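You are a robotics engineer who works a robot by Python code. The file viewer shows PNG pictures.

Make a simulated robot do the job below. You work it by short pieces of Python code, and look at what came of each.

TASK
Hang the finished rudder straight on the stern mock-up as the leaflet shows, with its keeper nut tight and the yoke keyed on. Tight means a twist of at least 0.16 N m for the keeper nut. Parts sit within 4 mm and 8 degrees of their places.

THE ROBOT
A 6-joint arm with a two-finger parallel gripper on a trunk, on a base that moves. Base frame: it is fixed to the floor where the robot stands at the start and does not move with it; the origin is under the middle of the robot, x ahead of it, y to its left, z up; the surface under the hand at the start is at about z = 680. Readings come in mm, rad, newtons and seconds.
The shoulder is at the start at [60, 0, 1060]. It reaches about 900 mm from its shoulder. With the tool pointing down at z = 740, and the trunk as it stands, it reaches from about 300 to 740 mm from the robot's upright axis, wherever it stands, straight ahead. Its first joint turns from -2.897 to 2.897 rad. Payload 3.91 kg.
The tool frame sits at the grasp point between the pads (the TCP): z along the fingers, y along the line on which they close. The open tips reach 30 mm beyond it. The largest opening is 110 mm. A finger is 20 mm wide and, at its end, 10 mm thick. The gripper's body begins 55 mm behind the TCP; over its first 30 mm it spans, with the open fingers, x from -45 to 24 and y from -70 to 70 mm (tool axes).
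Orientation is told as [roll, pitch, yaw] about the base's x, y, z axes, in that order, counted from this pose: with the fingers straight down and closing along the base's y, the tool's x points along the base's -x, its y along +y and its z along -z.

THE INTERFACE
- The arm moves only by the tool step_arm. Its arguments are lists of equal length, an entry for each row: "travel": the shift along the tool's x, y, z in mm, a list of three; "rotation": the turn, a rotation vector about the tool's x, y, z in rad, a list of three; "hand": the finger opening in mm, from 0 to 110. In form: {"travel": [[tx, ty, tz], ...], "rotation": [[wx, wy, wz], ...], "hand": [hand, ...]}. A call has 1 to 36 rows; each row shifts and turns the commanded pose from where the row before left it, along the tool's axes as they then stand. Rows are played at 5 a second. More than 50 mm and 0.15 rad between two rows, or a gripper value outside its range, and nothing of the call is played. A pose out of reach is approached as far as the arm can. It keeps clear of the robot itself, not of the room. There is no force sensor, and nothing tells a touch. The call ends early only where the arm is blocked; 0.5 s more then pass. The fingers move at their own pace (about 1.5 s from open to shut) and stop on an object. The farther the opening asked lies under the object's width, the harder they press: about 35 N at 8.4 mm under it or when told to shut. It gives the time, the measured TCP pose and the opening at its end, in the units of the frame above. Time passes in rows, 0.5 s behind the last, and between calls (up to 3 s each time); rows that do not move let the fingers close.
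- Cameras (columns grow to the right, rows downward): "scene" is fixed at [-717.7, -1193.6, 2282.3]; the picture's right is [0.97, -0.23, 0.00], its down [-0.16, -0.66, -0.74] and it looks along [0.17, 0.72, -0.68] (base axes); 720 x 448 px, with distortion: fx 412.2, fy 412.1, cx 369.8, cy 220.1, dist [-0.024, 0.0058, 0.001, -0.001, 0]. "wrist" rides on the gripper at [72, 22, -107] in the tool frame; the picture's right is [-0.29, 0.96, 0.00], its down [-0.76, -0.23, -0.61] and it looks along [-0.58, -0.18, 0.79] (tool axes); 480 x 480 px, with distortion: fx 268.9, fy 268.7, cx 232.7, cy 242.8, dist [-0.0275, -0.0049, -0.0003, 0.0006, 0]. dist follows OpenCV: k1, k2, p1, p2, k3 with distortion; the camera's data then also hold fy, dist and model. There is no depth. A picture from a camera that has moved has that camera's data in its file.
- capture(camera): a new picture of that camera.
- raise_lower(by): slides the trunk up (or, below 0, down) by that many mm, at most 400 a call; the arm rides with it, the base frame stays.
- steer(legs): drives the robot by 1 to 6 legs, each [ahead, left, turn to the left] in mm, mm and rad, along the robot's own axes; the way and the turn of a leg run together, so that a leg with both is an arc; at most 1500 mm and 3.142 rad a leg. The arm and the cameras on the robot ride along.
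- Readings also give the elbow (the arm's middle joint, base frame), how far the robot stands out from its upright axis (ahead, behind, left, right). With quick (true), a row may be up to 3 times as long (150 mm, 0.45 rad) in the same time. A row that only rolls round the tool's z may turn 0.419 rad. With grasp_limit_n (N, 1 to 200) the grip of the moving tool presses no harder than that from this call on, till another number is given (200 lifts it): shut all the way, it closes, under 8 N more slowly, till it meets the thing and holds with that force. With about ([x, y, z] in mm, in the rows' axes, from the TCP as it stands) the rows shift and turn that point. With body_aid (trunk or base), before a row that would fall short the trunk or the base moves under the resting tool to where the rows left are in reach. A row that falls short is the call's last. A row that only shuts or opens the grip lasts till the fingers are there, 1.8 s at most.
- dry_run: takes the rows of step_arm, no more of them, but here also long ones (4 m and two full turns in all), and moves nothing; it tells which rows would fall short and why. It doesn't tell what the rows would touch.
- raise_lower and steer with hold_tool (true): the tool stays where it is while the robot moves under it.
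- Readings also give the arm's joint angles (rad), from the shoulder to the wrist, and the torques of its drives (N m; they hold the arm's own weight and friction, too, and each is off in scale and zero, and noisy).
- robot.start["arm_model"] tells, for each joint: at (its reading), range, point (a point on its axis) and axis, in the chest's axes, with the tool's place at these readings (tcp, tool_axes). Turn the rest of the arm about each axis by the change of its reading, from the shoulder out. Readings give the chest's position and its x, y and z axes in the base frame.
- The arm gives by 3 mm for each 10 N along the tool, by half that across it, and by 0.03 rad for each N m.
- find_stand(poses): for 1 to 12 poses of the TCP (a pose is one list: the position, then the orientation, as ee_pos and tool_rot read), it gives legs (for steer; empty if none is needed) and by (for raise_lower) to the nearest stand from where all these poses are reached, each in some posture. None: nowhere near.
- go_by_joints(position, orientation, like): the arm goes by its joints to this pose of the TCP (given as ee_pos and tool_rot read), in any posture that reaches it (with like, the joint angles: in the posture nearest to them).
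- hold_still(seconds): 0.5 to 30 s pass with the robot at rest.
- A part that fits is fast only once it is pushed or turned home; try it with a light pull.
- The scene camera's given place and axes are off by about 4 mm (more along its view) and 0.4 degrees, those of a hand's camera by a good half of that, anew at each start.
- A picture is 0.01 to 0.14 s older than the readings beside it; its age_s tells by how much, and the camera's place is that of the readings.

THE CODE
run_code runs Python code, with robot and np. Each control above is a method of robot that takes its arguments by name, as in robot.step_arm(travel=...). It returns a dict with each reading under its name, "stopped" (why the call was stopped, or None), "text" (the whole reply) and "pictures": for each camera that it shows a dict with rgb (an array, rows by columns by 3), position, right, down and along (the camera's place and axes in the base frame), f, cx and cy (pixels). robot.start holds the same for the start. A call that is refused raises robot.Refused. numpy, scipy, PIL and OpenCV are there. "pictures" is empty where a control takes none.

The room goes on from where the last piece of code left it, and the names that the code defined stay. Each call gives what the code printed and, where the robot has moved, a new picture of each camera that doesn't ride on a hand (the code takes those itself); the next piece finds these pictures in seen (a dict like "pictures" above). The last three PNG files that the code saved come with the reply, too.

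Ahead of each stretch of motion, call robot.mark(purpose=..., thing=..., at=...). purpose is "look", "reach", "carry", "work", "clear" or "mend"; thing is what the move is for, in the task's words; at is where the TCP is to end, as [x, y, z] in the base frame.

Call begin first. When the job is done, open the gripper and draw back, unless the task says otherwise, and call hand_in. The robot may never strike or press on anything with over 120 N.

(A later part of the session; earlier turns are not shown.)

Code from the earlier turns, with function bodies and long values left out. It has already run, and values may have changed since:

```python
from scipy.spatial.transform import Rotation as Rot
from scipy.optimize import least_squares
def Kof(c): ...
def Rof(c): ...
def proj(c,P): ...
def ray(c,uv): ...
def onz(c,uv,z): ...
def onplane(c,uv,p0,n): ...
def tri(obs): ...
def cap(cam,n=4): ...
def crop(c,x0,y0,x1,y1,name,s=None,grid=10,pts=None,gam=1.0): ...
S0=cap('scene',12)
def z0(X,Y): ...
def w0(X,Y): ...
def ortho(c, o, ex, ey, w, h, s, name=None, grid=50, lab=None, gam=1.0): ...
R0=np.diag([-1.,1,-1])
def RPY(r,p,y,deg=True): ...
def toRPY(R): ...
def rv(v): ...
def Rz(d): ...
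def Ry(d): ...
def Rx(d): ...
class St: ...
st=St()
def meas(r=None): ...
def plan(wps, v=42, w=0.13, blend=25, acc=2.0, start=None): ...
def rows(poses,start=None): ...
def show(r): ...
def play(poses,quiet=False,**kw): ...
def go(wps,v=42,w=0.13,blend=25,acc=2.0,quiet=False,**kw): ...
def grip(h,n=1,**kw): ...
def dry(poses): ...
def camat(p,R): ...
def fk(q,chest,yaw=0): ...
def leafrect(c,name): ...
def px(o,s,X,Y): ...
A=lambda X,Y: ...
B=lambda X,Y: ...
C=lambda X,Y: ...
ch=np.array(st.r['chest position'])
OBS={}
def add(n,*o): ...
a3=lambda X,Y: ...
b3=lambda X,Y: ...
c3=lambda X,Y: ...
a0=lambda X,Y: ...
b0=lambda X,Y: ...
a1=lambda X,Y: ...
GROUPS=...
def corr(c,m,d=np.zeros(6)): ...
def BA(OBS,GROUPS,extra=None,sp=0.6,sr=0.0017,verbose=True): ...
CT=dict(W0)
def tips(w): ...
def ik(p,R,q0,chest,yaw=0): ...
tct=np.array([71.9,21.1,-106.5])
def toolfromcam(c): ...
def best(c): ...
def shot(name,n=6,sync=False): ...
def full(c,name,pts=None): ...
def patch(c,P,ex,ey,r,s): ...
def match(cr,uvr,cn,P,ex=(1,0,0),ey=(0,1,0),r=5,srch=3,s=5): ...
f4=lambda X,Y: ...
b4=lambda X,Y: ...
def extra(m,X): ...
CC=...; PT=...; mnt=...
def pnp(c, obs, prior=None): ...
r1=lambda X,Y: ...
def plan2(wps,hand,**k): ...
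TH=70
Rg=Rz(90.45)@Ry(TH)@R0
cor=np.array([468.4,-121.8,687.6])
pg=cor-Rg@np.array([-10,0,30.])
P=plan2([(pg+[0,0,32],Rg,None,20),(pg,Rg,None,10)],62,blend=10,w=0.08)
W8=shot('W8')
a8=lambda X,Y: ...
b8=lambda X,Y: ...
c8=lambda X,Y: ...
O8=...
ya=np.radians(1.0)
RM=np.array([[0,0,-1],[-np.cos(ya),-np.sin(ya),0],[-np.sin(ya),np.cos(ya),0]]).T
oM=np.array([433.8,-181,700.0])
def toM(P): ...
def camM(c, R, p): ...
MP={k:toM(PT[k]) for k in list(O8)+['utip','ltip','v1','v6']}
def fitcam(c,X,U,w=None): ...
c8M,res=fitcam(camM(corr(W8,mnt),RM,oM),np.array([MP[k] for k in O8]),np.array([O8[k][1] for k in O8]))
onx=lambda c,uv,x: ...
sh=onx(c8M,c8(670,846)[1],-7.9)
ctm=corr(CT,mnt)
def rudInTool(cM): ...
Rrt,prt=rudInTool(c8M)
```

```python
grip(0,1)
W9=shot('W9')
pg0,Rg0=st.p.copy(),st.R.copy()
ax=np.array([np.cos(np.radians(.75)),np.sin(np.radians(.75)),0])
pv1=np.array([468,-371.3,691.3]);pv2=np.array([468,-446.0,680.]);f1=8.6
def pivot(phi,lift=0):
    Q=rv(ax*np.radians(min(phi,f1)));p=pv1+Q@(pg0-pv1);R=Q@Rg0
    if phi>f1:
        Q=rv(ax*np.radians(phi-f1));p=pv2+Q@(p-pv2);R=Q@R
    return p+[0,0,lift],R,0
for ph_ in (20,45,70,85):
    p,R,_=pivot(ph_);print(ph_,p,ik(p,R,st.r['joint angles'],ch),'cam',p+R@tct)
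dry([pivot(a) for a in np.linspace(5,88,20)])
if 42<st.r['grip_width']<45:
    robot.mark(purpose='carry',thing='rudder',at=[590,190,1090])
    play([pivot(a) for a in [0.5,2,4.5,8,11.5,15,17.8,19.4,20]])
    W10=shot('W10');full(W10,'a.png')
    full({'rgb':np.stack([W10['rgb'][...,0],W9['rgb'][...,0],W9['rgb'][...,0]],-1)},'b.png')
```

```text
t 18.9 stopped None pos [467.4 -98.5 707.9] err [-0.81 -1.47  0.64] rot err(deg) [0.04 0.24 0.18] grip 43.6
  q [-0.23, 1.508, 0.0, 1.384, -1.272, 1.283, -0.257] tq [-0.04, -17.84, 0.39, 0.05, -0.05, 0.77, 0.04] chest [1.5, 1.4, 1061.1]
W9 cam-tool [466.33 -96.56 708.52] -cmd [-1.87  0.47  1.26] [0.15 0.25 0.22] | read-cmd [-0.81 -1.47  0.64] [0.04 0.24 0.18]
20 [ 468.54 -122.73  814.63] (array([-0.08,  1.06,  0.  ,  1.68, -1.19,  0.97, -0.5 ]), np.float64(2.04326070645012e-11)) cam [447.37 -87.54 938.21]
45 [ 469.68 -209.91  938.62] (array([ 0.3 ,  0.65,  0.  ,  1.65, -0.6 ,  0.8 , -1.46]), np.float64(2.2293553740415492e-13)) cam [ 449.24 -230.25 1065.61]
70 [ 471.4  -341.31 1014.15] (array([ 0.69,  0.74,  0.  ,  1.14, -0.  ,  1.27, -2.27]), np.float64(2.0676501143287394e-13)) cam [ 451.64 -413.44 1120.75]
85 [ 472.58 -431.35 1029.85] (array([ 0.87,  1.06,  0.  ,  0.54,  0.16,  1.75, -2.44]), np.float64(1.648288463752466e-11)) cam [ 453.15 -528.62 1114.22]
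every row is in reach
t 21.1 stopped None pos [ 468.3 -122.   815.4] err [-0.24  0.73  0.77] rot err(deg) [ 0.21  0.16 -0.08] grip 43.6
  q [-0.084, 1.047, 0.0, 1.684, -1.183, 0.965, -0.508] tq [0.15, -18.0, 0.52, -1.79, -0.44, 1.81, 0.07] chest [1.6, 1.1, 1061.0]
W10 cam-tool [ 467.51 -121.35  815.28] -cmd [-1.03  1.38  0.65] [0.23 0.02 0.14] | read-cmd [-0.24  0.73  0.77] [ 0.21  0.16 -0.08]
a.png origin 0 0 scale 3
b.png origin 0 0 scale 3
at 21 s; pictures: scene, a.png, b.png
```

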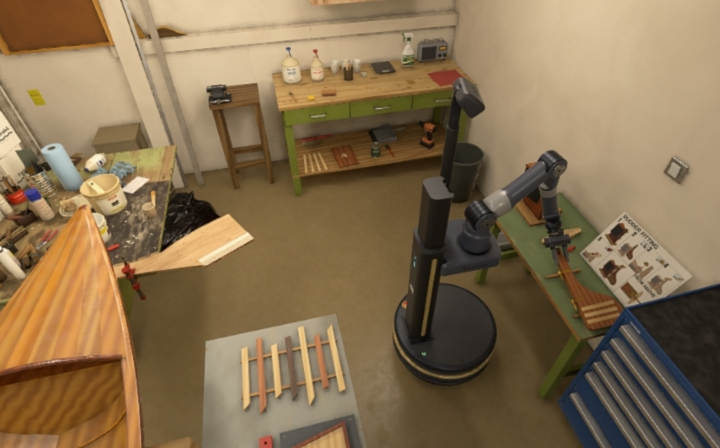

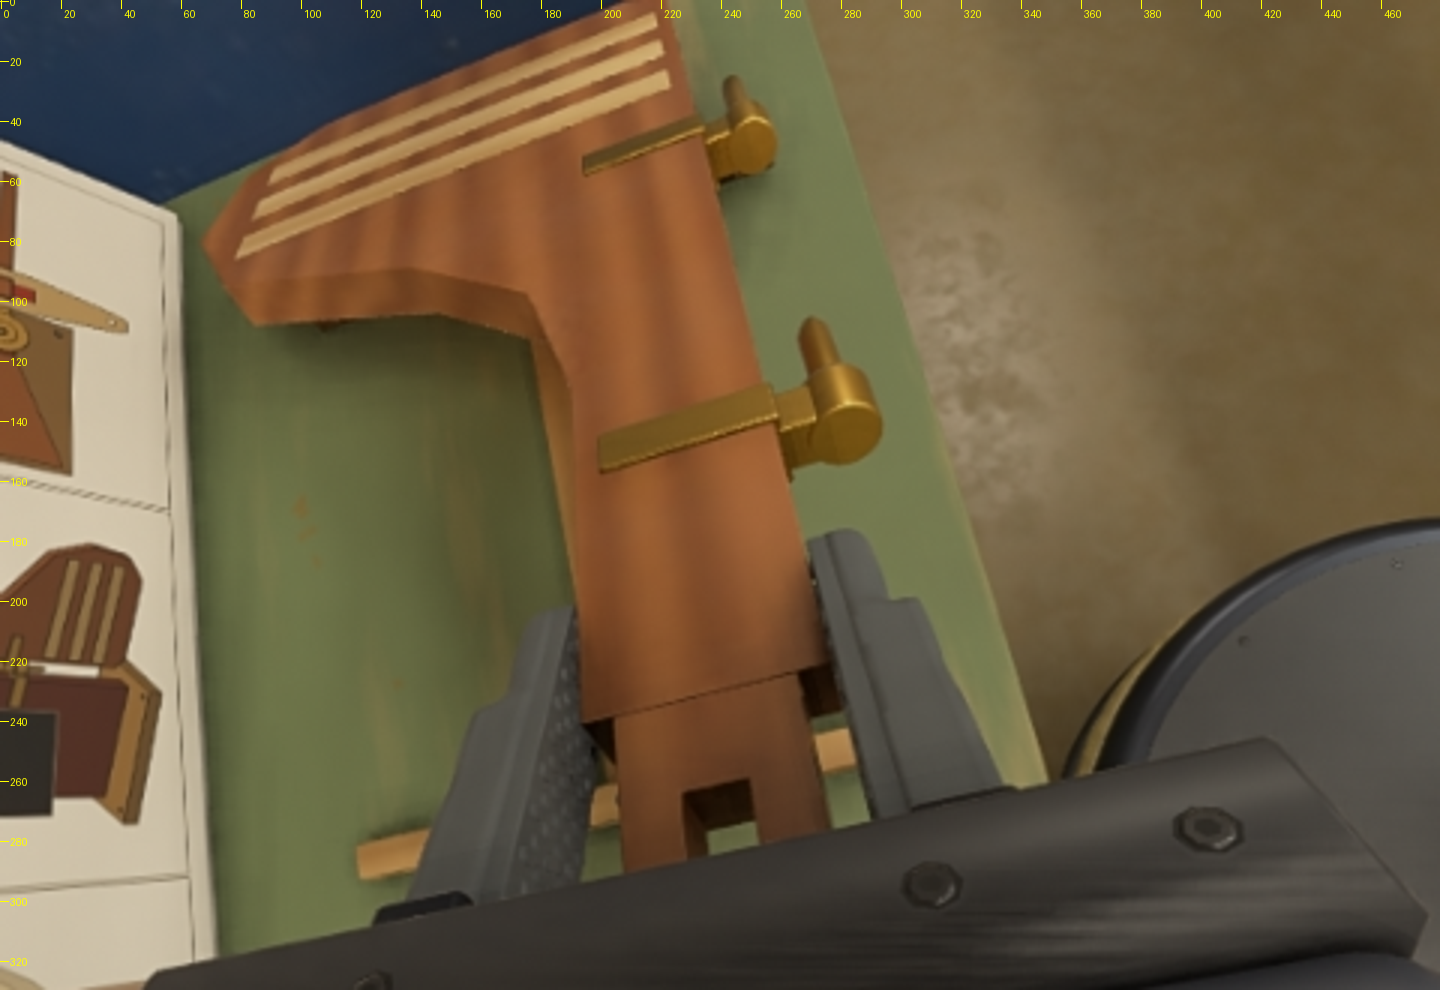

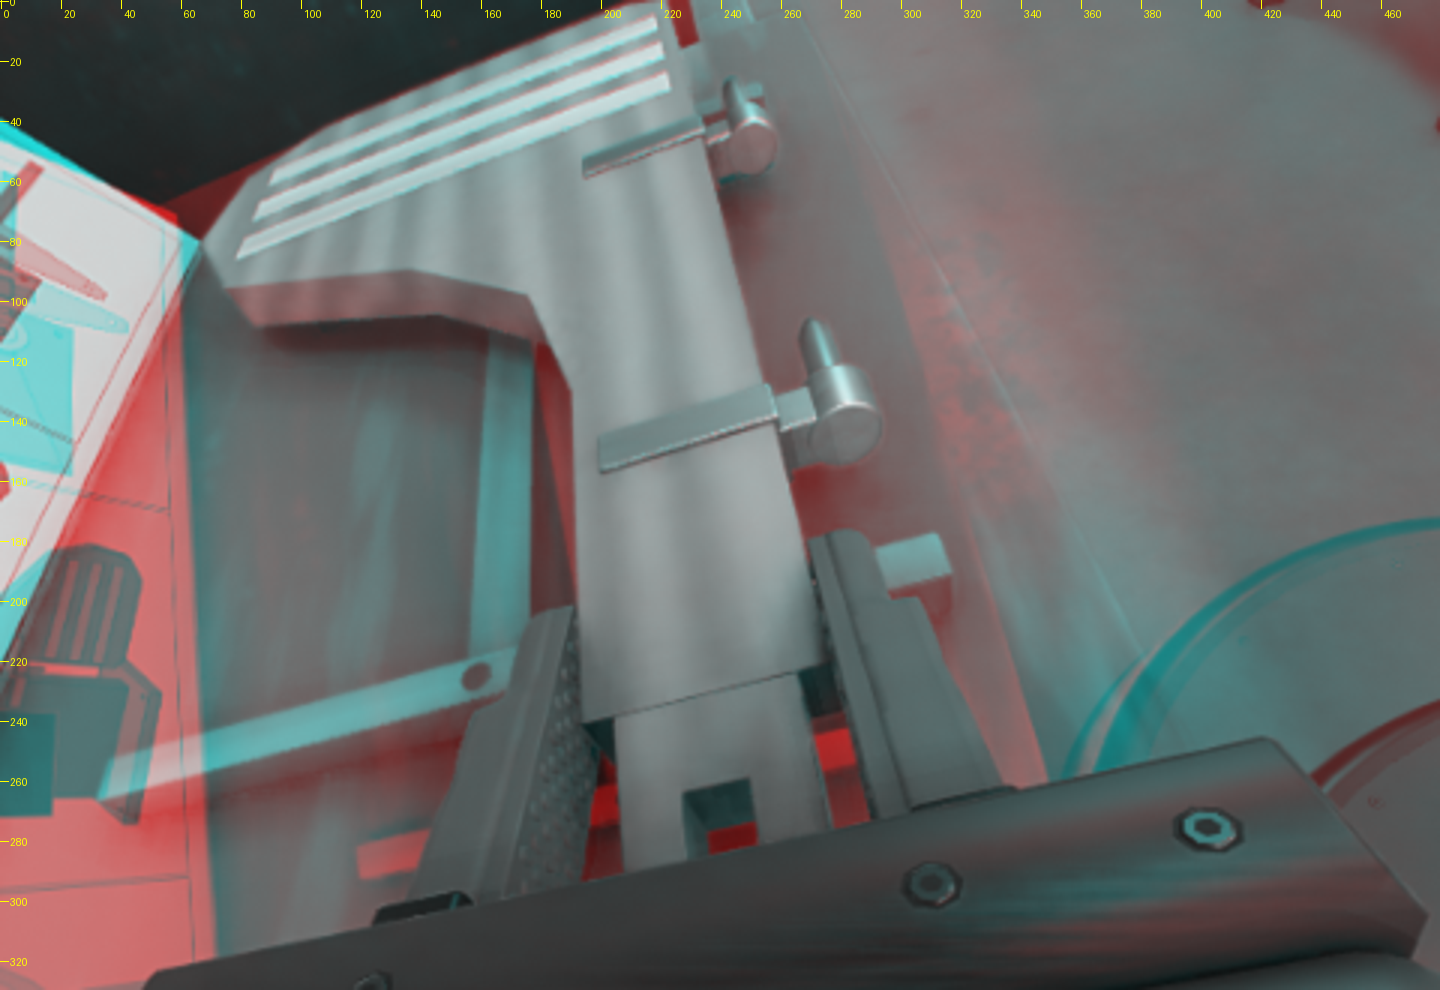

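```python
for n,o in [('shA',c8(86,992)),('shF',c8(670,846)),('holeA',c8(321,1151)),('holeF',c8(477,1117))]:
    MP[n]=onx(c8M,o[1],-7.9);O8[n]=o
FE=['s1','s2','s4','s6','t1','t2','t4','t6','lstrapA','lstrapB','ustrapA','ustrapB','holeA','holeF','v4','v5']
def track(c,init,names=FE,verbose=True):
    cur=dict(init);cur['rgb']=c['rgb']
    for it in range(2):
        X=[];U=[];N=[]
        for n in names:
            uv0=proj(c8M,MP[n])[0]
            uv,mx=match(c8M,uv0,cur,MP[n],ex=(0,1,0),ey=(0,0,1),r=7 if MP[n][2]<-100 else 4,srch=8 if it==0 else 3,s=4)
            if mx>.75 and min(uv)>2: X.append(MP[n]);U.append(uv);N.append(n)
        cur,res=fitcam(cur,np.array(X),np.array(U))
    R,p=rudInTool(cur)
    if verbose: print('n',len(N),'rms',np.sqrt((res**2).mean()),'in-hand change: pos',p-prt,'rot',np.degrees(Rot.from_matrix(R@Rrt.T).as_rotvec()))
    return cur,R,p
c9M,R9,p9=track(W9,c8M);c10M,R10,p10=track(W10,c9M)
def toolfor(o,Rm,Rin,pin):
    R=Rm@Rin.T;return np.array(o)-R@pin,R
GUD=np.array([601.8,226.2,981.0])
pH,RH=toolfor(GUD+[0.8,-45,50],Rz(1.05),R10,p10)
print(pH,np.degrees(toRPY(RH)),ik(pH,RH,[0,.5,0,1.4,0,1,0],ch))
wps=[pivot(a) for a in range(24,73,4)]
p72,R72,_=pivot(72)
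p90,R90,_=pivot(90)
wps+=[(p72+[0,2,22],pivot(78)[1],0),(p72+[3,40,55],Rz(-3)@R90,0),(np.array([505,-80,1110.]),Rz(-52)@R90,0),(pH+[-15,-45,3],Rz(4)@RH,0),(pH,RH,0)]
P=plan(wps,v=36,w=0.10,blend=14,acc=3)
print(len(P));dry(P)
outl=np.array([[0,-14,-258],[0,-30,-271],[0,-171,-271],[0,-205,-249],[0,-215,-198],[0,0,-178]])
for p,R,h in P:
    Wd=(outl@R10.T+p10)@R.T+p
    print(p.round(0),'tilt %.1f'%np.degrees(np.arccos((R@R10)[2,2])),'foot',Wd[1].round(1),'tip',Wd[4].round(0),'aft foot',Wd[2].round(0))
```

```text
n 16 rms 0.11431714147324412 in-hand change: pos [-0.04  0.65  0.04] rot [ 0.09 -0.05  0.03]
n 15 rms 0.20745677507916585 in-hand change: pos [ 0.37  0.76 -0.2 ] rot [ 0.    0.13 -0.12]
[ 594.99  144.47 1108.08] [  0.07 -20.43   1.1 ] (array([-0.3 ,  0.53,  0.  ,  1.22, -0.11,  1.05,  0.32]), np.float64(4.91423127799589e-13))
31
every row is in reach
[ 469. -125.  820.] tilt 69.5 foot [ 464.8 -448.3  690.1] tip [ 649. -378.  716.] aft foot [ 606. -447.  690.]
[ 469. -133.  836.] tilt 66.6 foot [ 464.8 -448.8  690. ] tip [ 649. -380.  719.] aft foot [ 606. -448.  690.]
[ 469. -147.  861.] tilt 61.9 foot [ 464.8 -449.7  689.7] tip [ 649. -384.  724.] aft foot [ 606. -448.  690.]
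[ 469. -166.  890.] tilt 56.2 foot [ 464.8 -450.6  689.3] tip [ 649. -388.  730.] aft foot [ 606. -449.  689.]
[ 469. -188.  917.] tilt 50.5 foot [ 464.8 -451.5  688.8] tip [ 649. -394.  735.] aft foot [ 606. -450.  689.]
[ 470. -213.  941.] tilt 44.8 foot [ 464.8 -452.4  688.2] tip [ 649. -399.  740.] aft foot [ 606. -451.  688.]
[ 470. -240.  963.] tilt 39.0 foot [ 464.9 -453.2  687.6] tip [ 650. -405.  744.] aft foot [ 606. -452.  687.]
[ 470. -269.  982.] tilt 33.3 foot [ 464.9 -453.9  686.8] tip [ 650. -412.  747.] aft foot [ 606. -452.  686.]
[ 471. -300.  998.] tilt 27.6 foot [ 464.9 -454.5  686. ] tip [ 650. -419.  750.] aft foot [ 606. -453.  686.]
[ 471. -333. 1011.] tilt 21.9 foot [ 464.9 -455.1  685.1] tip [ 650. -426.  752.] aft foot [ 606. -454.  685.]
[ 472. -352. 1026.] tilt 16.2 foot [ 464.7 -441.5  689.2] tip [ 650. -419.  759.] aft foot [ 606. -440.  689.]
[ 472. -345. 1045.] tilt 10.6 foot [ 464.5 -400.6  701. ] tip [ 650. -387.  772.] aft foot [ 606. -400.  701.]
[ 473. -328. 1060.] tilt 5.0 foot [ 465.4 -349.6  712.5] tip [ 651. -347.  785.] aft foot [ 606. -353.  712.]
[ 476. -306. 1074.] tilt 0.6 foot [ 467.9 -299.9  725.5] tip [ 653. -312.  798.] aft foot [ 609. -310.  725.]
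[ 479. -278. 1078.] tilt 0.5 foot [ 472.1 -271.4  730.1] tip [ 655. -302.  802.] aft foot [ 611. -295.  729.]
[ 483. -251. 1083.] tilt 0.5 foot [ 476.4 -243.6  734.4] tip [ 655. -292.  807.] aft foot [ 612. -281.  734.]
[ 486. -224. 1087.] tilt 0.5 foot [ 480.7 -215.9  738.8] tip [ 654. -282.  811.] aft foot [ 612. -266.  738.]
[ 490. -197. 1091.] tilt 0.5 foot [ 485.1 -188.2  743.1] tip [ 651. -271.  815.] aft foot [ 611. -252.  743.]
[ 493. -170. 1096.] tilt 0.5 foot [ 489.5 -160.7  747.5] tip [ 646. -260.  820.] aft foot [ 609. -236.  747.]
[ 497. -143. 1100.] tilt 0.5 foot [ 494.  -133.2  751.8] tip [ 640. -247.  824.] aft foot [ 605. -220.  751.]
[ 500. -115. 1104.] tilt 0.5 foot [ 498.5 -105.8  756.2] tip [ 632. -234.  828.] aft foot [ 600. -204.  756.]
[ 504.  -88. 1109.] tilt 0.5 foot [503.1 -78.5 760.5] tip [ 624. -219.  833.] aft foot [ 595. -186.  760.]
[ 514.  -59. 1110.] tilt 0.4 foot [514.3 -49.1 762. ] tip [ 620. -201.  834.] aft foot [ 595. -165.  762.]
[ 527.  -28. 1110.] tilt 0.4 foot [528.5 -18.9 762.2] tip [ 619. -181.  835.] aft foot [ 597. -142.  762.]
[ 539.    2. 1110.] tilt 0.3 foot [542.6  11.3 762.4] tip [ 616. -159.  835.] aft foot [ 598. -118.  762.]
[ 552.   32. 1111.] tilt 0.2 foot [556.8  41.3 762.6] tip [ 613. -135.  835.] aft foot [599. -93. 762.]
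[ 565.   63. 1111.] tilt 0.1 foot [570.8  71.1 762.8] tip [ 609. -110.  836.] aft foot [600. -67. 763.]
[ 578.   94. 1111.] tilt 0.0 foot [584.9 101.2 762.9] tip [605. -83. 836.] aft foot [600. -39. 763.]
[ 587.  122. 1110.] tilt 0.0 foot [595.4 128.9 761.5] tip [605. -56. 835.] aft foot [603. -12. 762.]
code25:32: RuntimeWarning: invalid value encountered in arccos
  print(p.round(0),'tilt %.1f'%np.degrees(np.arccos((R@R10)[2,2])),'foot',Wd[1].round(1),'tip',Wd[4].round(0),'aft foot',Wd[2].round(0))
[ 593.  139. 1108.] tilt nan foot [601.2 145.6 760.4] tip [606. -39. 833.] aft foot [605.   5. 760.]
[ 595.  144. 1108.] tilt nan foot [603.1 151.2 760. ] tip [607. -34. 833.] aft foot [606.  10. 760.]
at 21 s; pictures: scene
```

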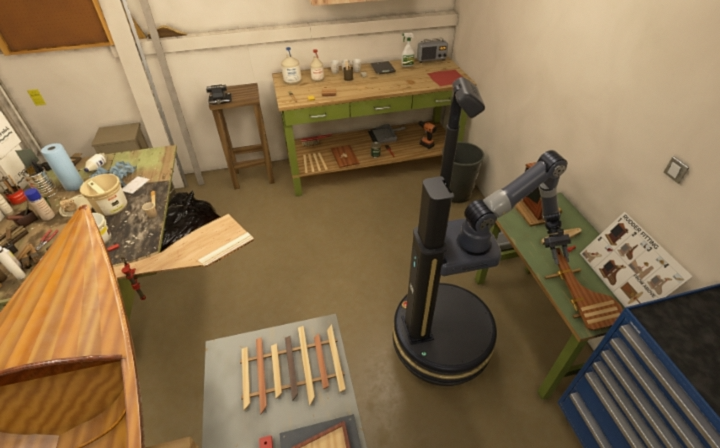

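```python
wps=[pivot(a) for a in range(24,77,4)]
p76=pivot(76)[0]
wps+=[(p76+[0,0,22],pivot(81)[1],0),(p76+[3,45,52],Rz(-3)@R90,0),(np.array([505,-80,1110.]),Rz(-52)@R90,0),(pH+[-15,-45,3],Rz(4)@RH,0),(pH,RH,0)]
P=plan(wps,v=34,w=0.095,blend=14,acc=3)
print(len(P))
for p,R,h in P[9:17]:
    Wd=(outl@R10.T+p10)@R.T+p;print(Wd[1].round(1))
play(P)
W11=shot('W11');c11M,R11,p11=track(W11,c10M);full(W11,'a.png')
```

```text
33
[ 464.9 -454.8  685.6]
[ 464.9 -455.3  684.8]
[ 464.8 -452.6  685.6]
[ 464.6 -420.2  701. ]
[ 465.7 -365.5  715.6]
[ 468.6 -315.3  728.5]
[ 472.5 -286.9  732.4]
[ 476.4 -258.8  736.2]
t 28.8 stopped None pos [ 593.   145.3 1110. ] err [-1.99  0.83  1.92] rot err(deg) [-0.12  0.26  0.06] grip 43.6
  q [-0.3, 0.525, 0.0, 1.216, -0.11, 1.063, 0.318] tq [-0.18, -17.76, 0.45, -8.38, -0.43, -0.57, -0.04] chest [1.4, 1.4, 1061.0]
W11 cam-tool [ 594.45  146.16 1110.35] -cmd [-0.54  1.7   2.27] [-0.21  0.16  0.05] | read-cmd [-1.99  0.83  1.92] [-0.12  0.26  0.06]
n 13 rms 0.4177897469524926 in-hand change: pos [0.18 0.71 0.19] rot [-0.06  0.2  -0.18]
a.png origin 0 0 scale 3
at 29 s; pictures: scene, a.png
```

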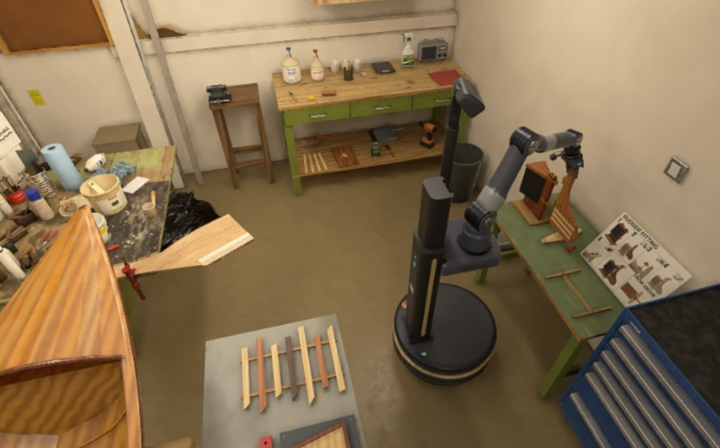

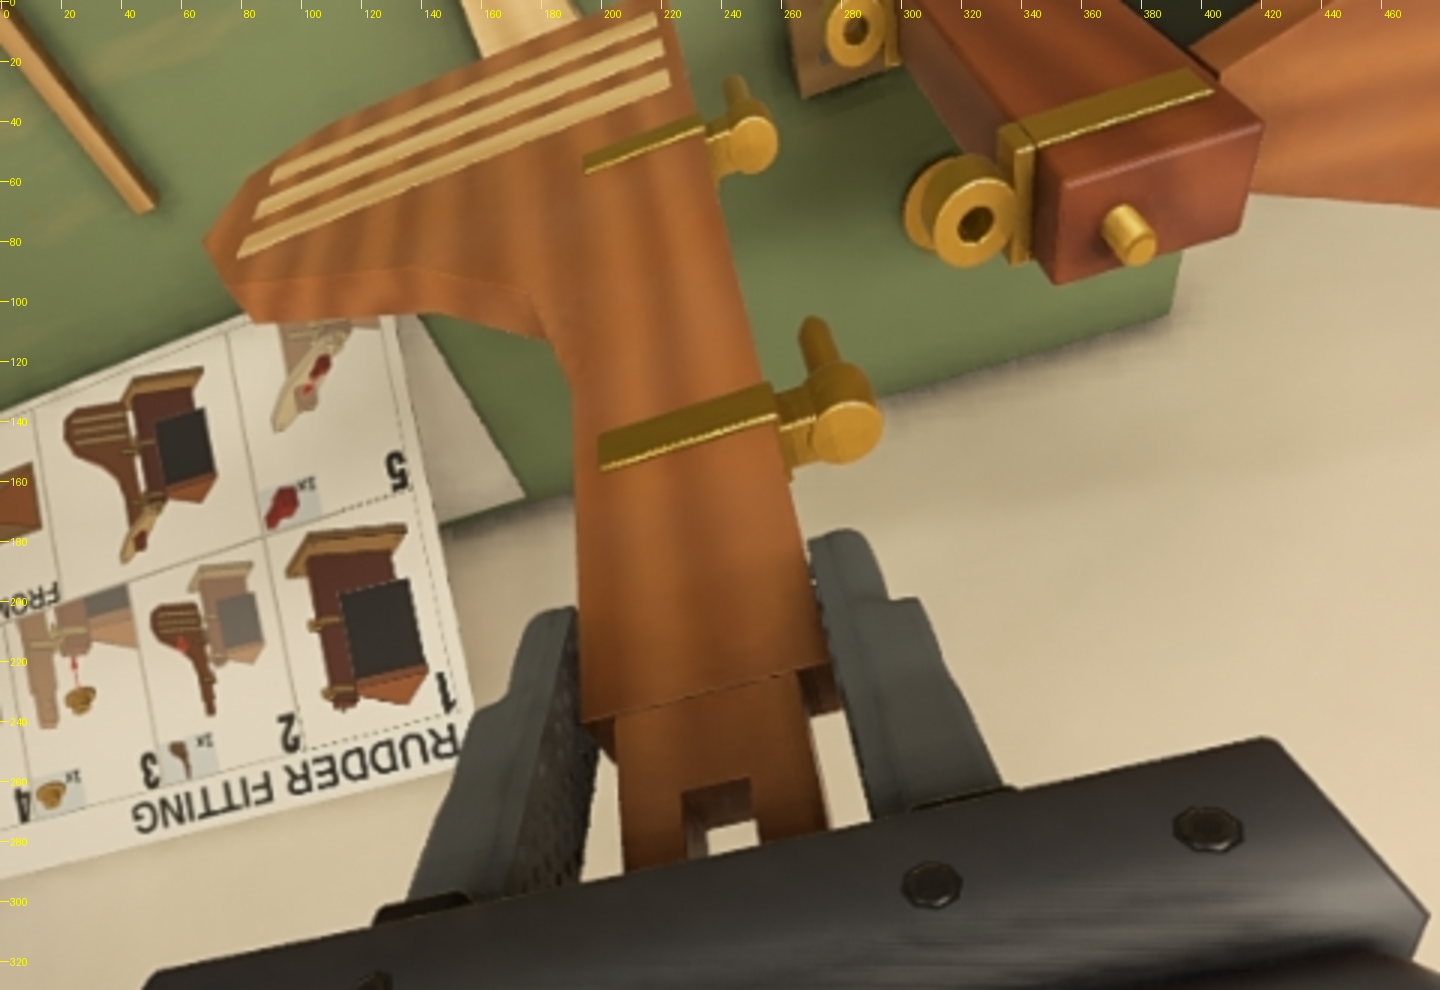

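```python
crop(W11,290,10,430,110,'a.png',s=10,grid=5)
crop(W11,230,0,310,65,'b.png',s=15,grid=5)
crop(W11,250,95,310,165,'c.png',s=14,grid=5)
```

```text
a.png origin 290 10 scale 10
b.png origin 230 0 scale 15
c.png origin 250 95 scale 14
at 29 s; pictures: a.png, b.png, c.png
```

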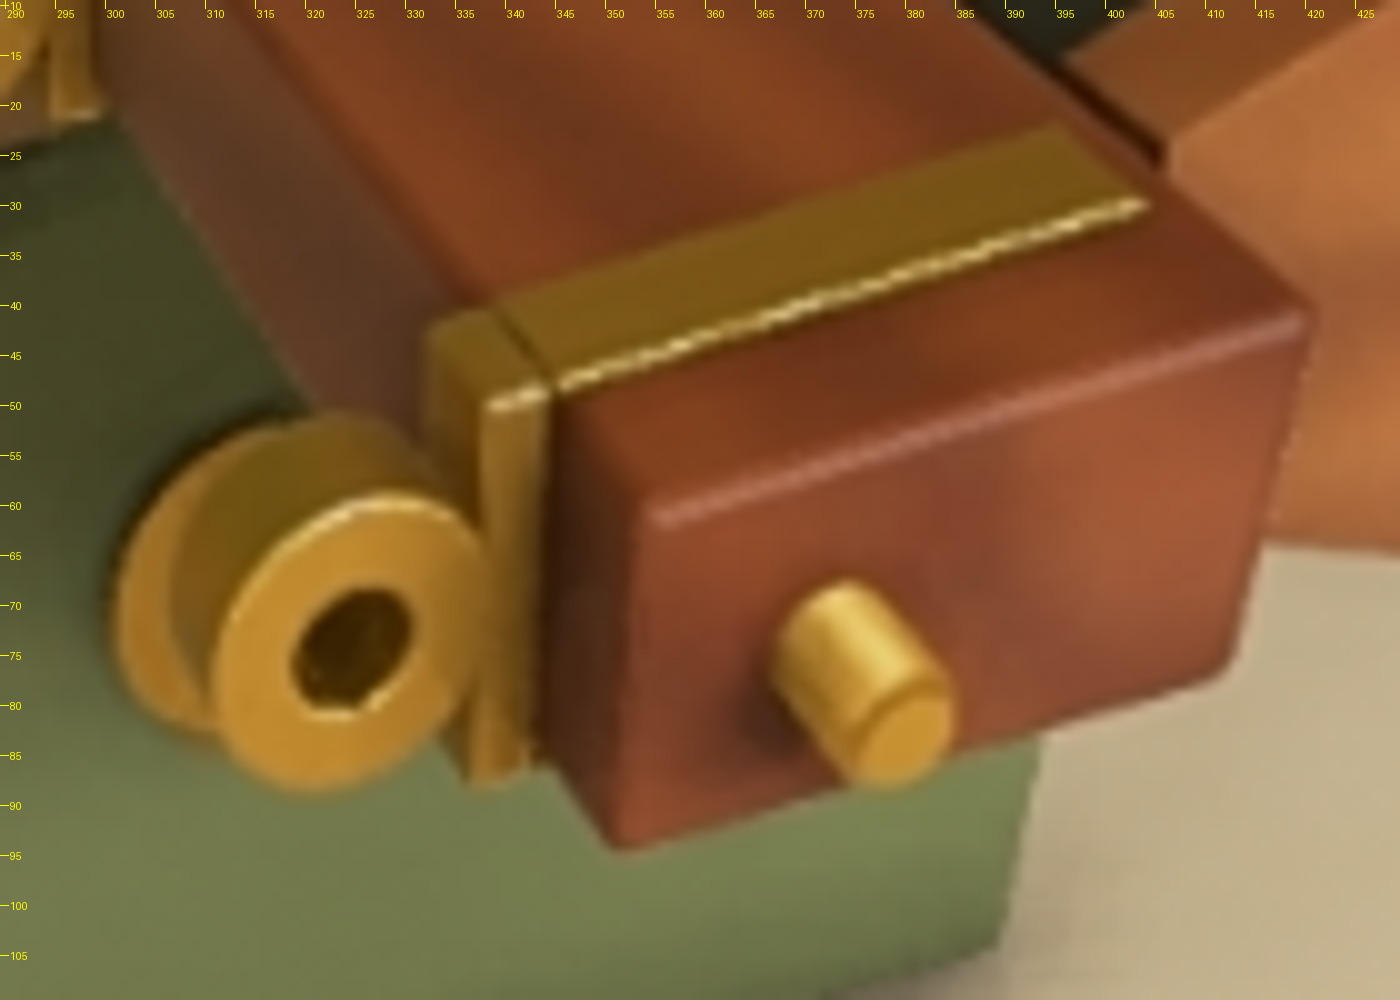

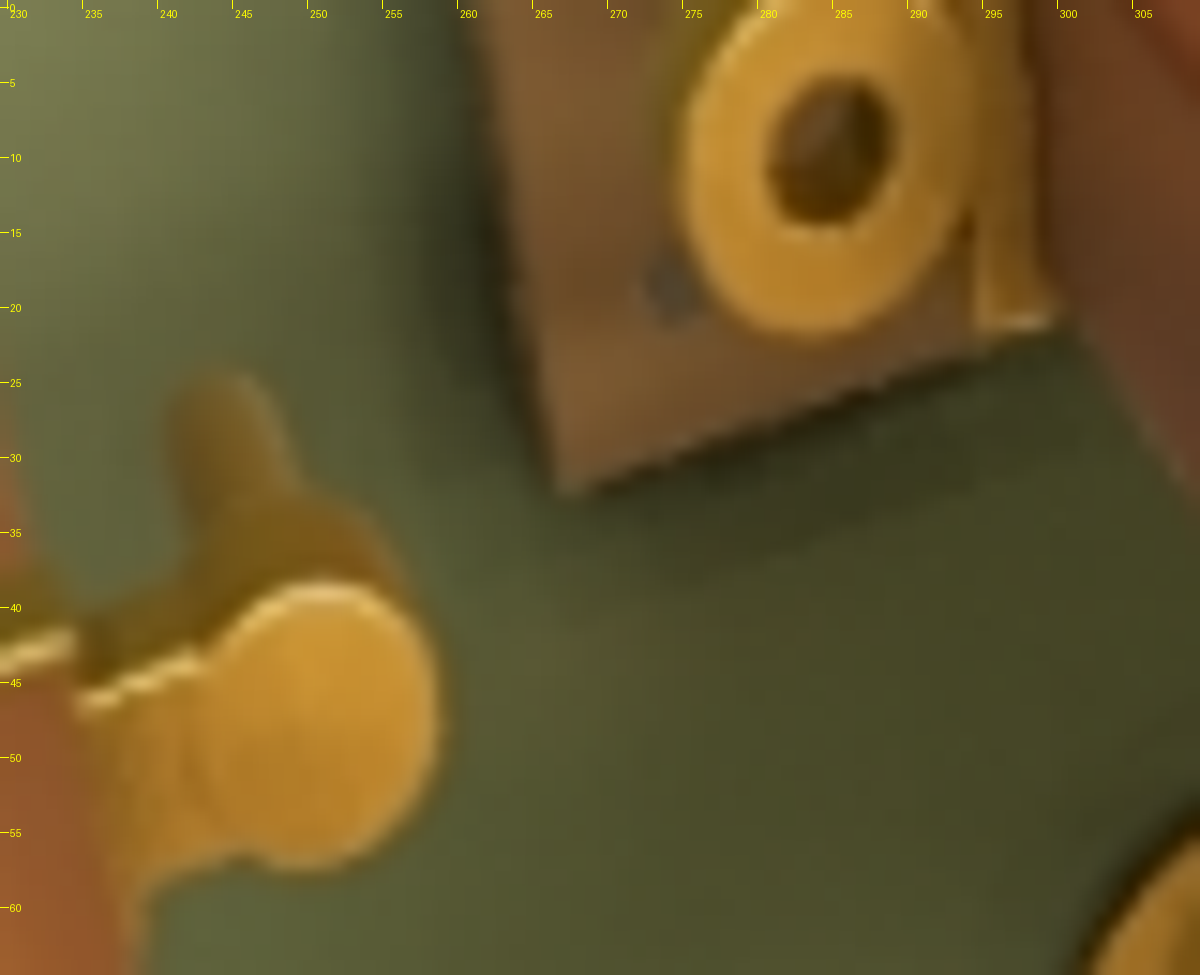

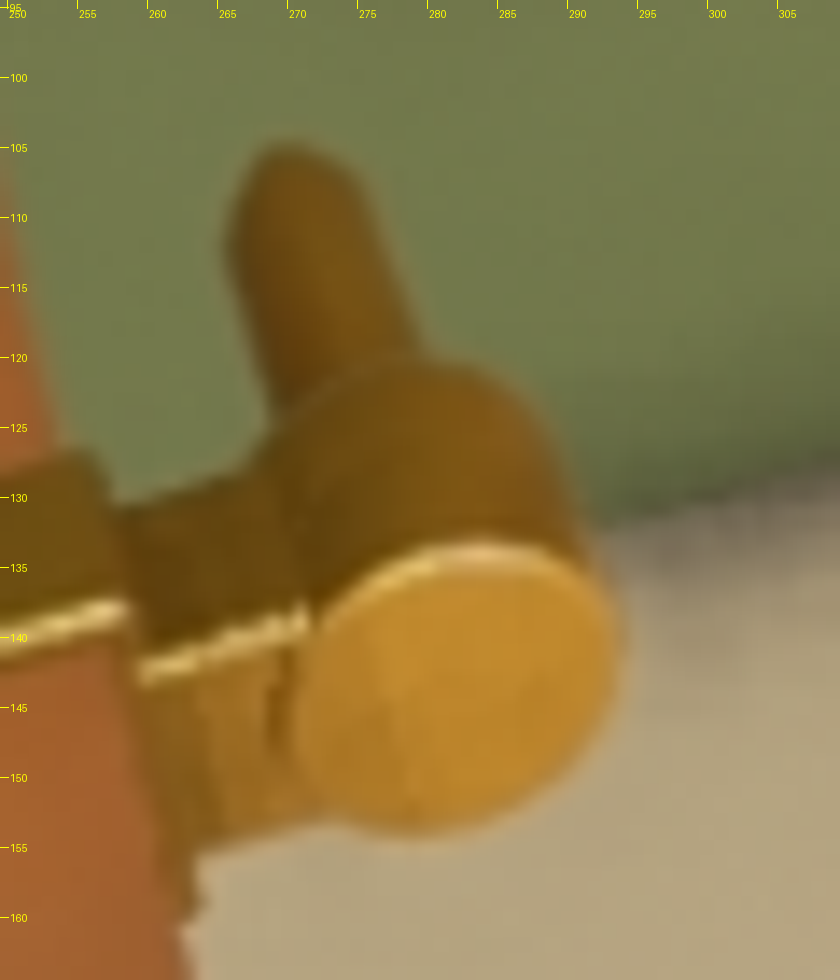

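```python
a11=lambda X,Y:('W11',px((290,10),10,X,Y));b11=lambda X,Y:('W11',px((230,0),15,X,Y));c11=lambda X,Y:('W11',px((250,95),14,X,Y))
add('lowG',b11(830,152));add('screwF',b11(676,291));add('plateF',b11(558,500))
add('upG',('W2',B(366,394)),a11(351,648))
add('ptAN',('W2',B(578,604)),a11(642,518));add('ptAF',('W2',B(279,669)),a11(612,860))
add('ptFN',('W2',B(659,788)),a11(1318,312));add('ptFF',('W2',B(400,843)),a11(1230,680))
add('stud',('W2',B(482,840)),a11(900,735))
add('tabcorner',('W2',w0(286,481)),a11(997,947))
GROUPS.append(['ptAN','ptAF','ptFN','ptFF'])
def extra(m,X):
    return np.r_[(X['plateNb'][2]-680)/1.5,(X['upG'][:2]-X['lowG'][:2])/0.15,(X['tabcorner'][2]-X['plateNb'][2])/1.5]
mnt,CC,PT=BA(OBS,GROUPS,extra,sp=0.7,sr=0.0015,verbose=['lowG','upG','ptAN','ptAF','ptFN','ptFF','stud','nut','plateN','plateF','plateNb','tabcorner','screwF','utip','ltip'])
c=CC['W11']
print('stud base',onz(c,a11(833,648)[1],PT['ptAN'][2]))
for k,o in [('uhead',c11(455,688)),('lhead',b11(318,725))]:
    print(k,onplane(c11M,o[1],[0,0,14.5 if k=='uhead' else -125],[0,0,1]))
def rudWorld(cW,cM):
    R=Rof(cW).T@Rof(cM);return R,cW['position']-R@cM['position']
Rw,pw=rudWorld(c,c11M);print('rudder origin',pw,'rot',np.degrees(Rot.from_matrix(Rw).as_rotvec()),'ltip',pw+Rw@[0,0,-178],'utip',pw+Rw@[0,0,-28])
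e=[onz(c,a11(*a)[1],PT['upG'][2]) for a in [(291,668),(413,625),(375,585),(330,711),(208,690),(395,490)]];print(np.array(e)-PT['upG'])
```

```text
mount [-0.27 -0.86 -2.06] [-0.21  0.06  0.17] sd [0.69 0.75 0.88] [0.09 0.08 0.08] cost 25.766354454338043 132
W0 [ 0.1  -0.08  0.22] [ 0.   -0.03 -0.01]
W1 [0.44 0.02 0.07] [-0.   -0.05 -0.02]
W2 [ 0.41 -0.17  0.27] [ 0.    0.   -0.02]
W3 [-0.06  0.27  0.12] [0.03 0.02 0.04]
W4 [-0.24 -0.14 -0.14] [-0.04 -0.01 -0.05]
W11 [-0.68  0.11 -0.67] [0.   0.02 0.03]
screwF [657.81 236.56 699.49] sd [1.08 1.13 2.06] res [0.2 0.2 0.2]
plateN [533.62 220.32 699.08] sd [0.92 1.09 1.95] res [0.1 0.1]
plateF [672.28 222.16 699.11] sd [1.08 1.06 1.94] res [0.2 0.3 0.1]
plateNb [534.66 222.32 680.34] sd [0.94 1.04 1.36] res [0.2 0.2]
lowG [603.22 227.34 840.44] sd [0.82 0.95 1.5 ] res [0.2 0.2 0.3]
nut [759.02 302.81 696.45] sd [2.71 3.29 4.7 ] res [0. 0.]
utip [ 434.47 -209.07  701.  ] sd [0.72 0.91 1.57] res [0.3 0.1 0.2]
ltip [ 437.15 -358.78  700.97] sd [0.81 1.38 1.58] res [0.  0.1]
upG [603.27 227.32 981.04] sd [0.82 0.95 1.14] res [0.4 0.2]
ptAN [591.15 241.78 996.51] sd [0.85 0.99 1.11] res [0.5 0.3]
ptAF [615.93 242.26 996.51] sd [0.89 1.01 1.1 ] res [0.2 0.2]
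ptFN [590.39 285.31 996.52] sd [0.9  1.16 1.11] res [0.3 0.1]
ptFF [615.15 286.2  996.53] sd [0.95 1.18 1.11] res [0.1 0.1]
stud [ 603.32  255.49 1009.78] sd [0.9  1.06 1.12] res [0.3 0.2]
tabcorner [876.6  453.76 679.98] sd [2.04 2.05 1.89] res [0.1 0.1]
stud base [604.28 256.37 996.51]
uhead [-0.06 -0.31 14.5 ]
lhead [   0.09   -0.15 -125.  ]
rudder origin [ 600.51  182.26 1032.42] rot [-0.12  0.1   1.18] ltip [600.21 181.87 854.42] utip [ 600.46  182.19 1004.42]
[[  0.04  -4.52   0.  ]
 [ -0.45   4.46   0.  ]
 [ -4.21   1.58   0.  ]
 [  4.19  -1.58   0.  ]
 [ -0.17 -10.7    0.  ]
 [-10.46   2.84   0.  ]]
at 29 s; pictures: none, as the robot has not moved
```

```python
GUD=PT['upG'].copy()
Rc=rv(np.radians([0.1,-0.1,-0.1]))
pin_w=pw+Rw@[0,0,-120]
tgt=np.array([GUD[0],GUD[1],pin_w[2]-7.5])
pn=tgt+Rc@(st.p-pin_w)
robot.mark(purpose='carry',thing='rudder',at=(pn+[0,0,-45]).tolist())
go([(pn,Rc@st.R,0)],v=14)
W12=shot('W12');c12M,R12,p12=track(W12,c11M)
c=corr(W12,mnt)
crop(W12,215,0,330,165,'a.png',s=7,grid=5,pts=proj(c,[PT['lowG'],PT['upG'],PT['stud']]))
crop(W12,225,0,275,60,'b.png',s=18,grid=5)
```

```text
t 30.5 stopped None pos [ 595.3  189.3 1102.7] err [-2.25 -0.16  2.19] rot err(deg) [-0.16 -0.1   0.01] grip 43.6
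  q [-0.386, 0.576, 0.0, 1.164, -0.143, 1.068, 0.414] tq [-0.41, -18.45, 0.35, -8.54, -0.54, -0.62, 0.01] chest [1.5, 1.6, 1061.0]
W12 cam-tool [ 596.66  189.87 1101.64] -cmd [-0.89  0.4   1.13] [-0.1   0.07  0.01] | read-cmd [-2.25 -0.16  2.19] [-0.16 -0.1   0.01]
n 12 rms 0.3833431295452322 in-hand change: pos [ 0.8   0.98 -0.75] rot [-0.06  0.02 -0.19]
a.png origin 215 0 scale 7
b.png origin 225 0 scale 18
at 30 s; pictures: scene, a.png, b.png
```

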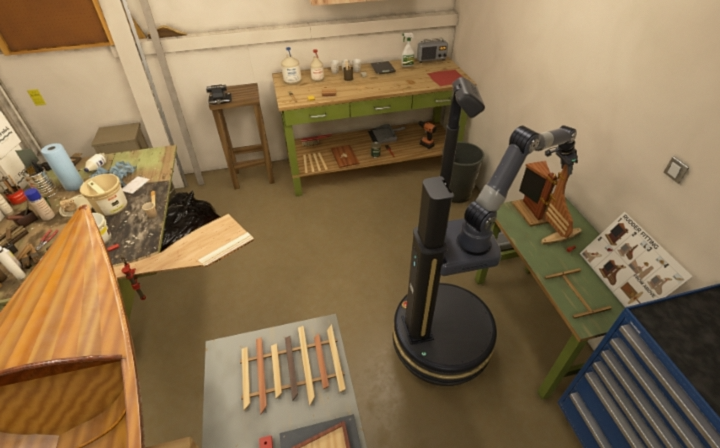

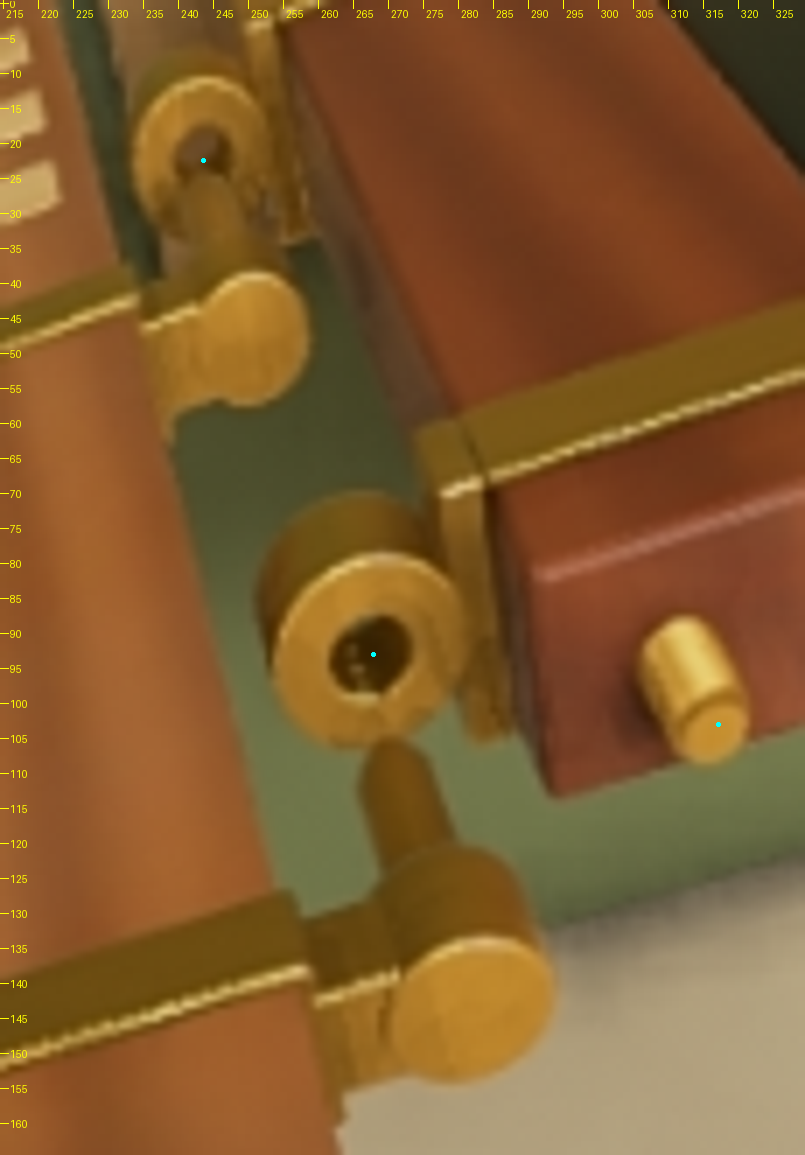

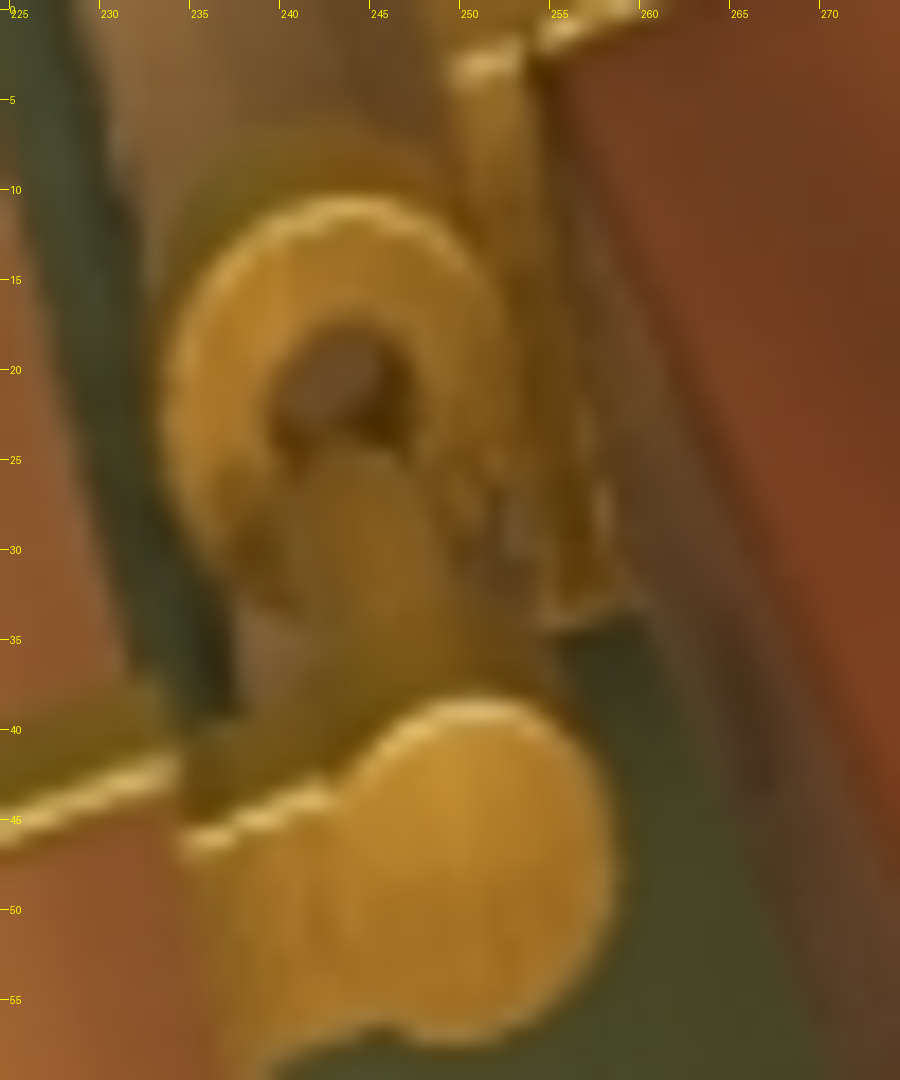

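```python
a12=lambda X,Y:px((215,0),7,X,Y);b12=lambda X,Y:px((225,0),18,X,Y)
obs=[(PT['lowG'],b12(345,396)),(PT['upG'],a12(369,657)),(PT['stud'],a12(712,732)),(PT['ptAN'],a12(531,574)),(PT['ptAF'],a12(552,803))]
cW,d=pnp(W12,obs);print(d[:3],np.degrees(d[3:]),[np.round(proj(cW,X)[0]-u,2) for X,u in obs])
Rw,pw=rudWorld(cW,c11M)
print('origin',pw,np.degrees(Rot.from_matrix(Rw).as_rotvec()))
print('ltip-lowG',pw+Rw@[0,-.1,-178]-PT['lowG'],'utip-upG',pw+Rw@[0,-.2,-28]-PT['upG'])
```

```text
[-0.41  0.66 -0.46] [-0.14 -0.15  0.1 ] [array([-0.25,  0.47]), array([ 0.11, -0.16]), array([ 0.29, -0.64]), array([-0.27,  0.14]), array([0.12, 0.29])]
origin [ 603.78  226.55 1024.37] [-0.06 -0.27  1.1 ]
ltip-lowG [ 1.39 -1.06  5.93] utip-upG [ 0.64 -1.   15.34]
at 30 s; pictures: none, as the robot has not moved
```

```python
Rc=rv(np.radians([0.05,0.25,0]));pv=pw+Rw@[0,0,-28]
pn=pv+Rc@(st.p-pv)+[-0.6,1.0,0];Rn=Rc@st.R
play([(pn+[0,0,-dz],Rn,0) for dz in (0.5,2,4.5,7.5,11,14.5,18,21,22)])
W13=shot('W13');c13M,R13,p13=track(W13,c11M)
crop(W13,215,0,330,165,'a.png',s=7,grid=5,pts=proj(corr(W13,mnt),[PT['lowG'],PT['upG'],PT['stud']]))
```

```text
t 32.5 stopped None pos [ 594.   189.6 1077.9] err [-3.4  -0.77 -0.6 ] rot err(deg) [-0.06 -0.    0.18] grip 43.6
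  q [-0.386, 0.593, 0.0, 1.206, -0.145, 1.012, 0.422] tq [0.35, -19.29, 0.45, -7.85, -0.7, -0.48, 0.0] chest [2.5, 0.9, 1059.5]
W13 cam-tool [ 595.11  190.84 1079.87] -cmd [-2.29  0.47  1.37] [-0.12 -0.1   0.19] | read-cmd [-3.4  -0.77 -0.6 ] [-0.06 -0.    0.18]
n 12 rms 0.38081565913228205 in-hand change: pos [ 0.75  0.91 -0.62] rot [-0.07  0.06 -0.18]
a.png origin 215 0 scale 7
at 33 s; pictures: scene, a.png
```

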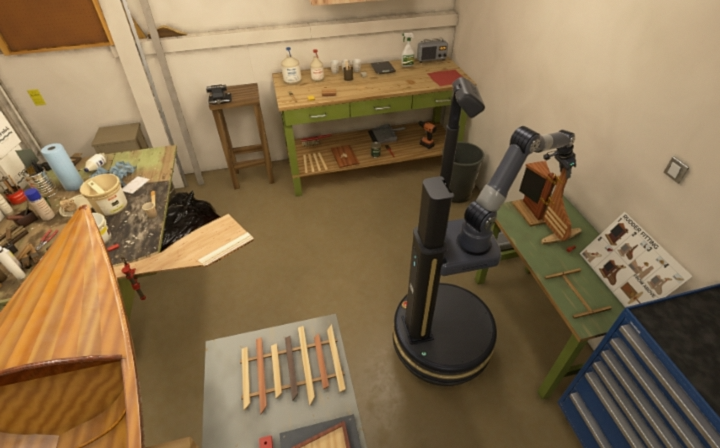

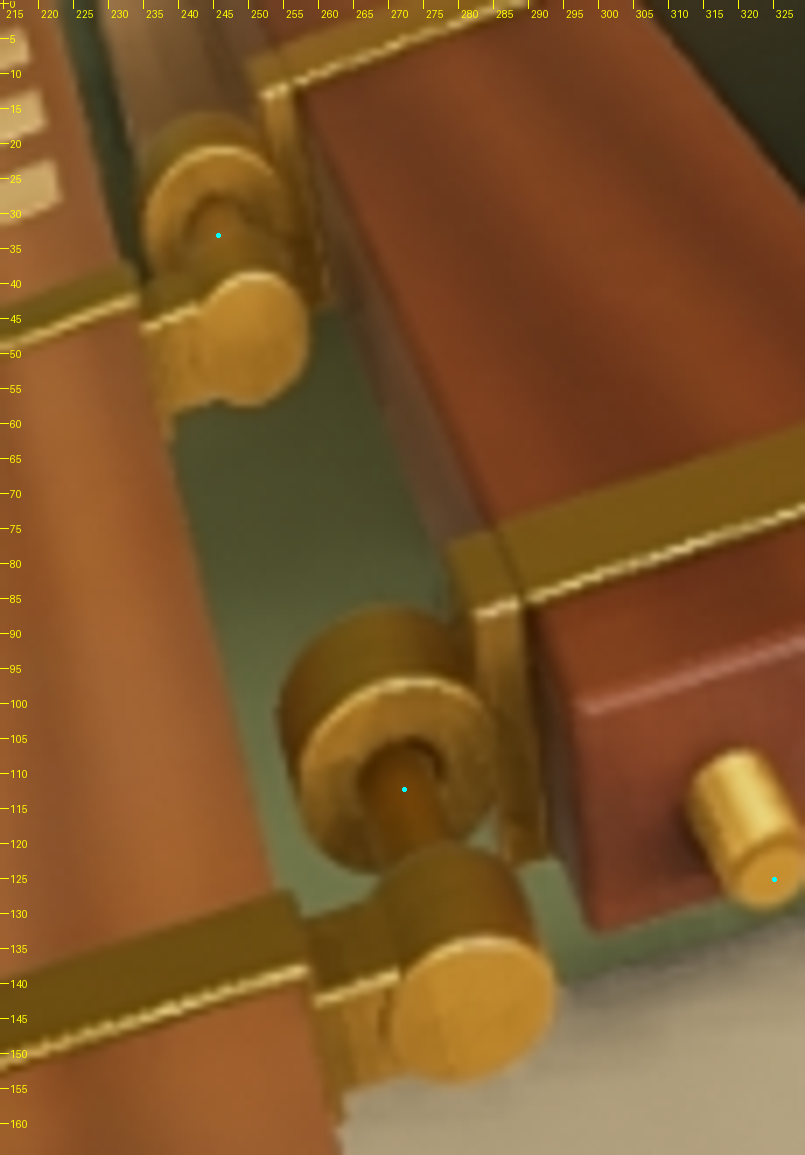

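```python
p0,Rn=st.p.copy(),st.R.copy()
play([(p0+[0,0,-dz],Rn,0) for dz in (2,6,11,16,20,22,23)])
W14=shot('W14');c14M,R14,p14=track(W14,c11M)
crop(W14,215,0,350,175,'a.png',s=7,grid=5,pts=proj(corr(W14,mnt),[PT['lowG'],PT['upG'],PT['stud']]))
full(W14,'b.png')
```

```text
t 34.0 stopped None pos [ 595.8  190.9 1057.7] err [-1.6   0.53  2.2 ] rot err(deg) [-0.    0.12  0.26] grip 43.6
  q [-0.384, 0.618, 0.0, 1.236, -0.145, 0.962, 0.428] tq [0.36, -17.17, 0.4, -7.72, -0.35, -0.68, -0.06] chest [2.3, 0.8, 1059.6]
W14 cam-tool [ 596.52  190.75 1058.8 ] -cmd [-0.88  0.37  3.3 ] [0.06 0.13 0.22] | read-cmd [-1.6   0.53  2.2 ] [-0.    0.12  0.26]
n 12 rms 0.3872001207851895 in-hand change: pos [ 0.7   0.9  -0.57] rot [-0.06  0.07 -0.18]
a.png origin 215 0 scale 7
b.png origin 0 0 scale 3
at 34 s; pictures: scene, a.png, b.png
```

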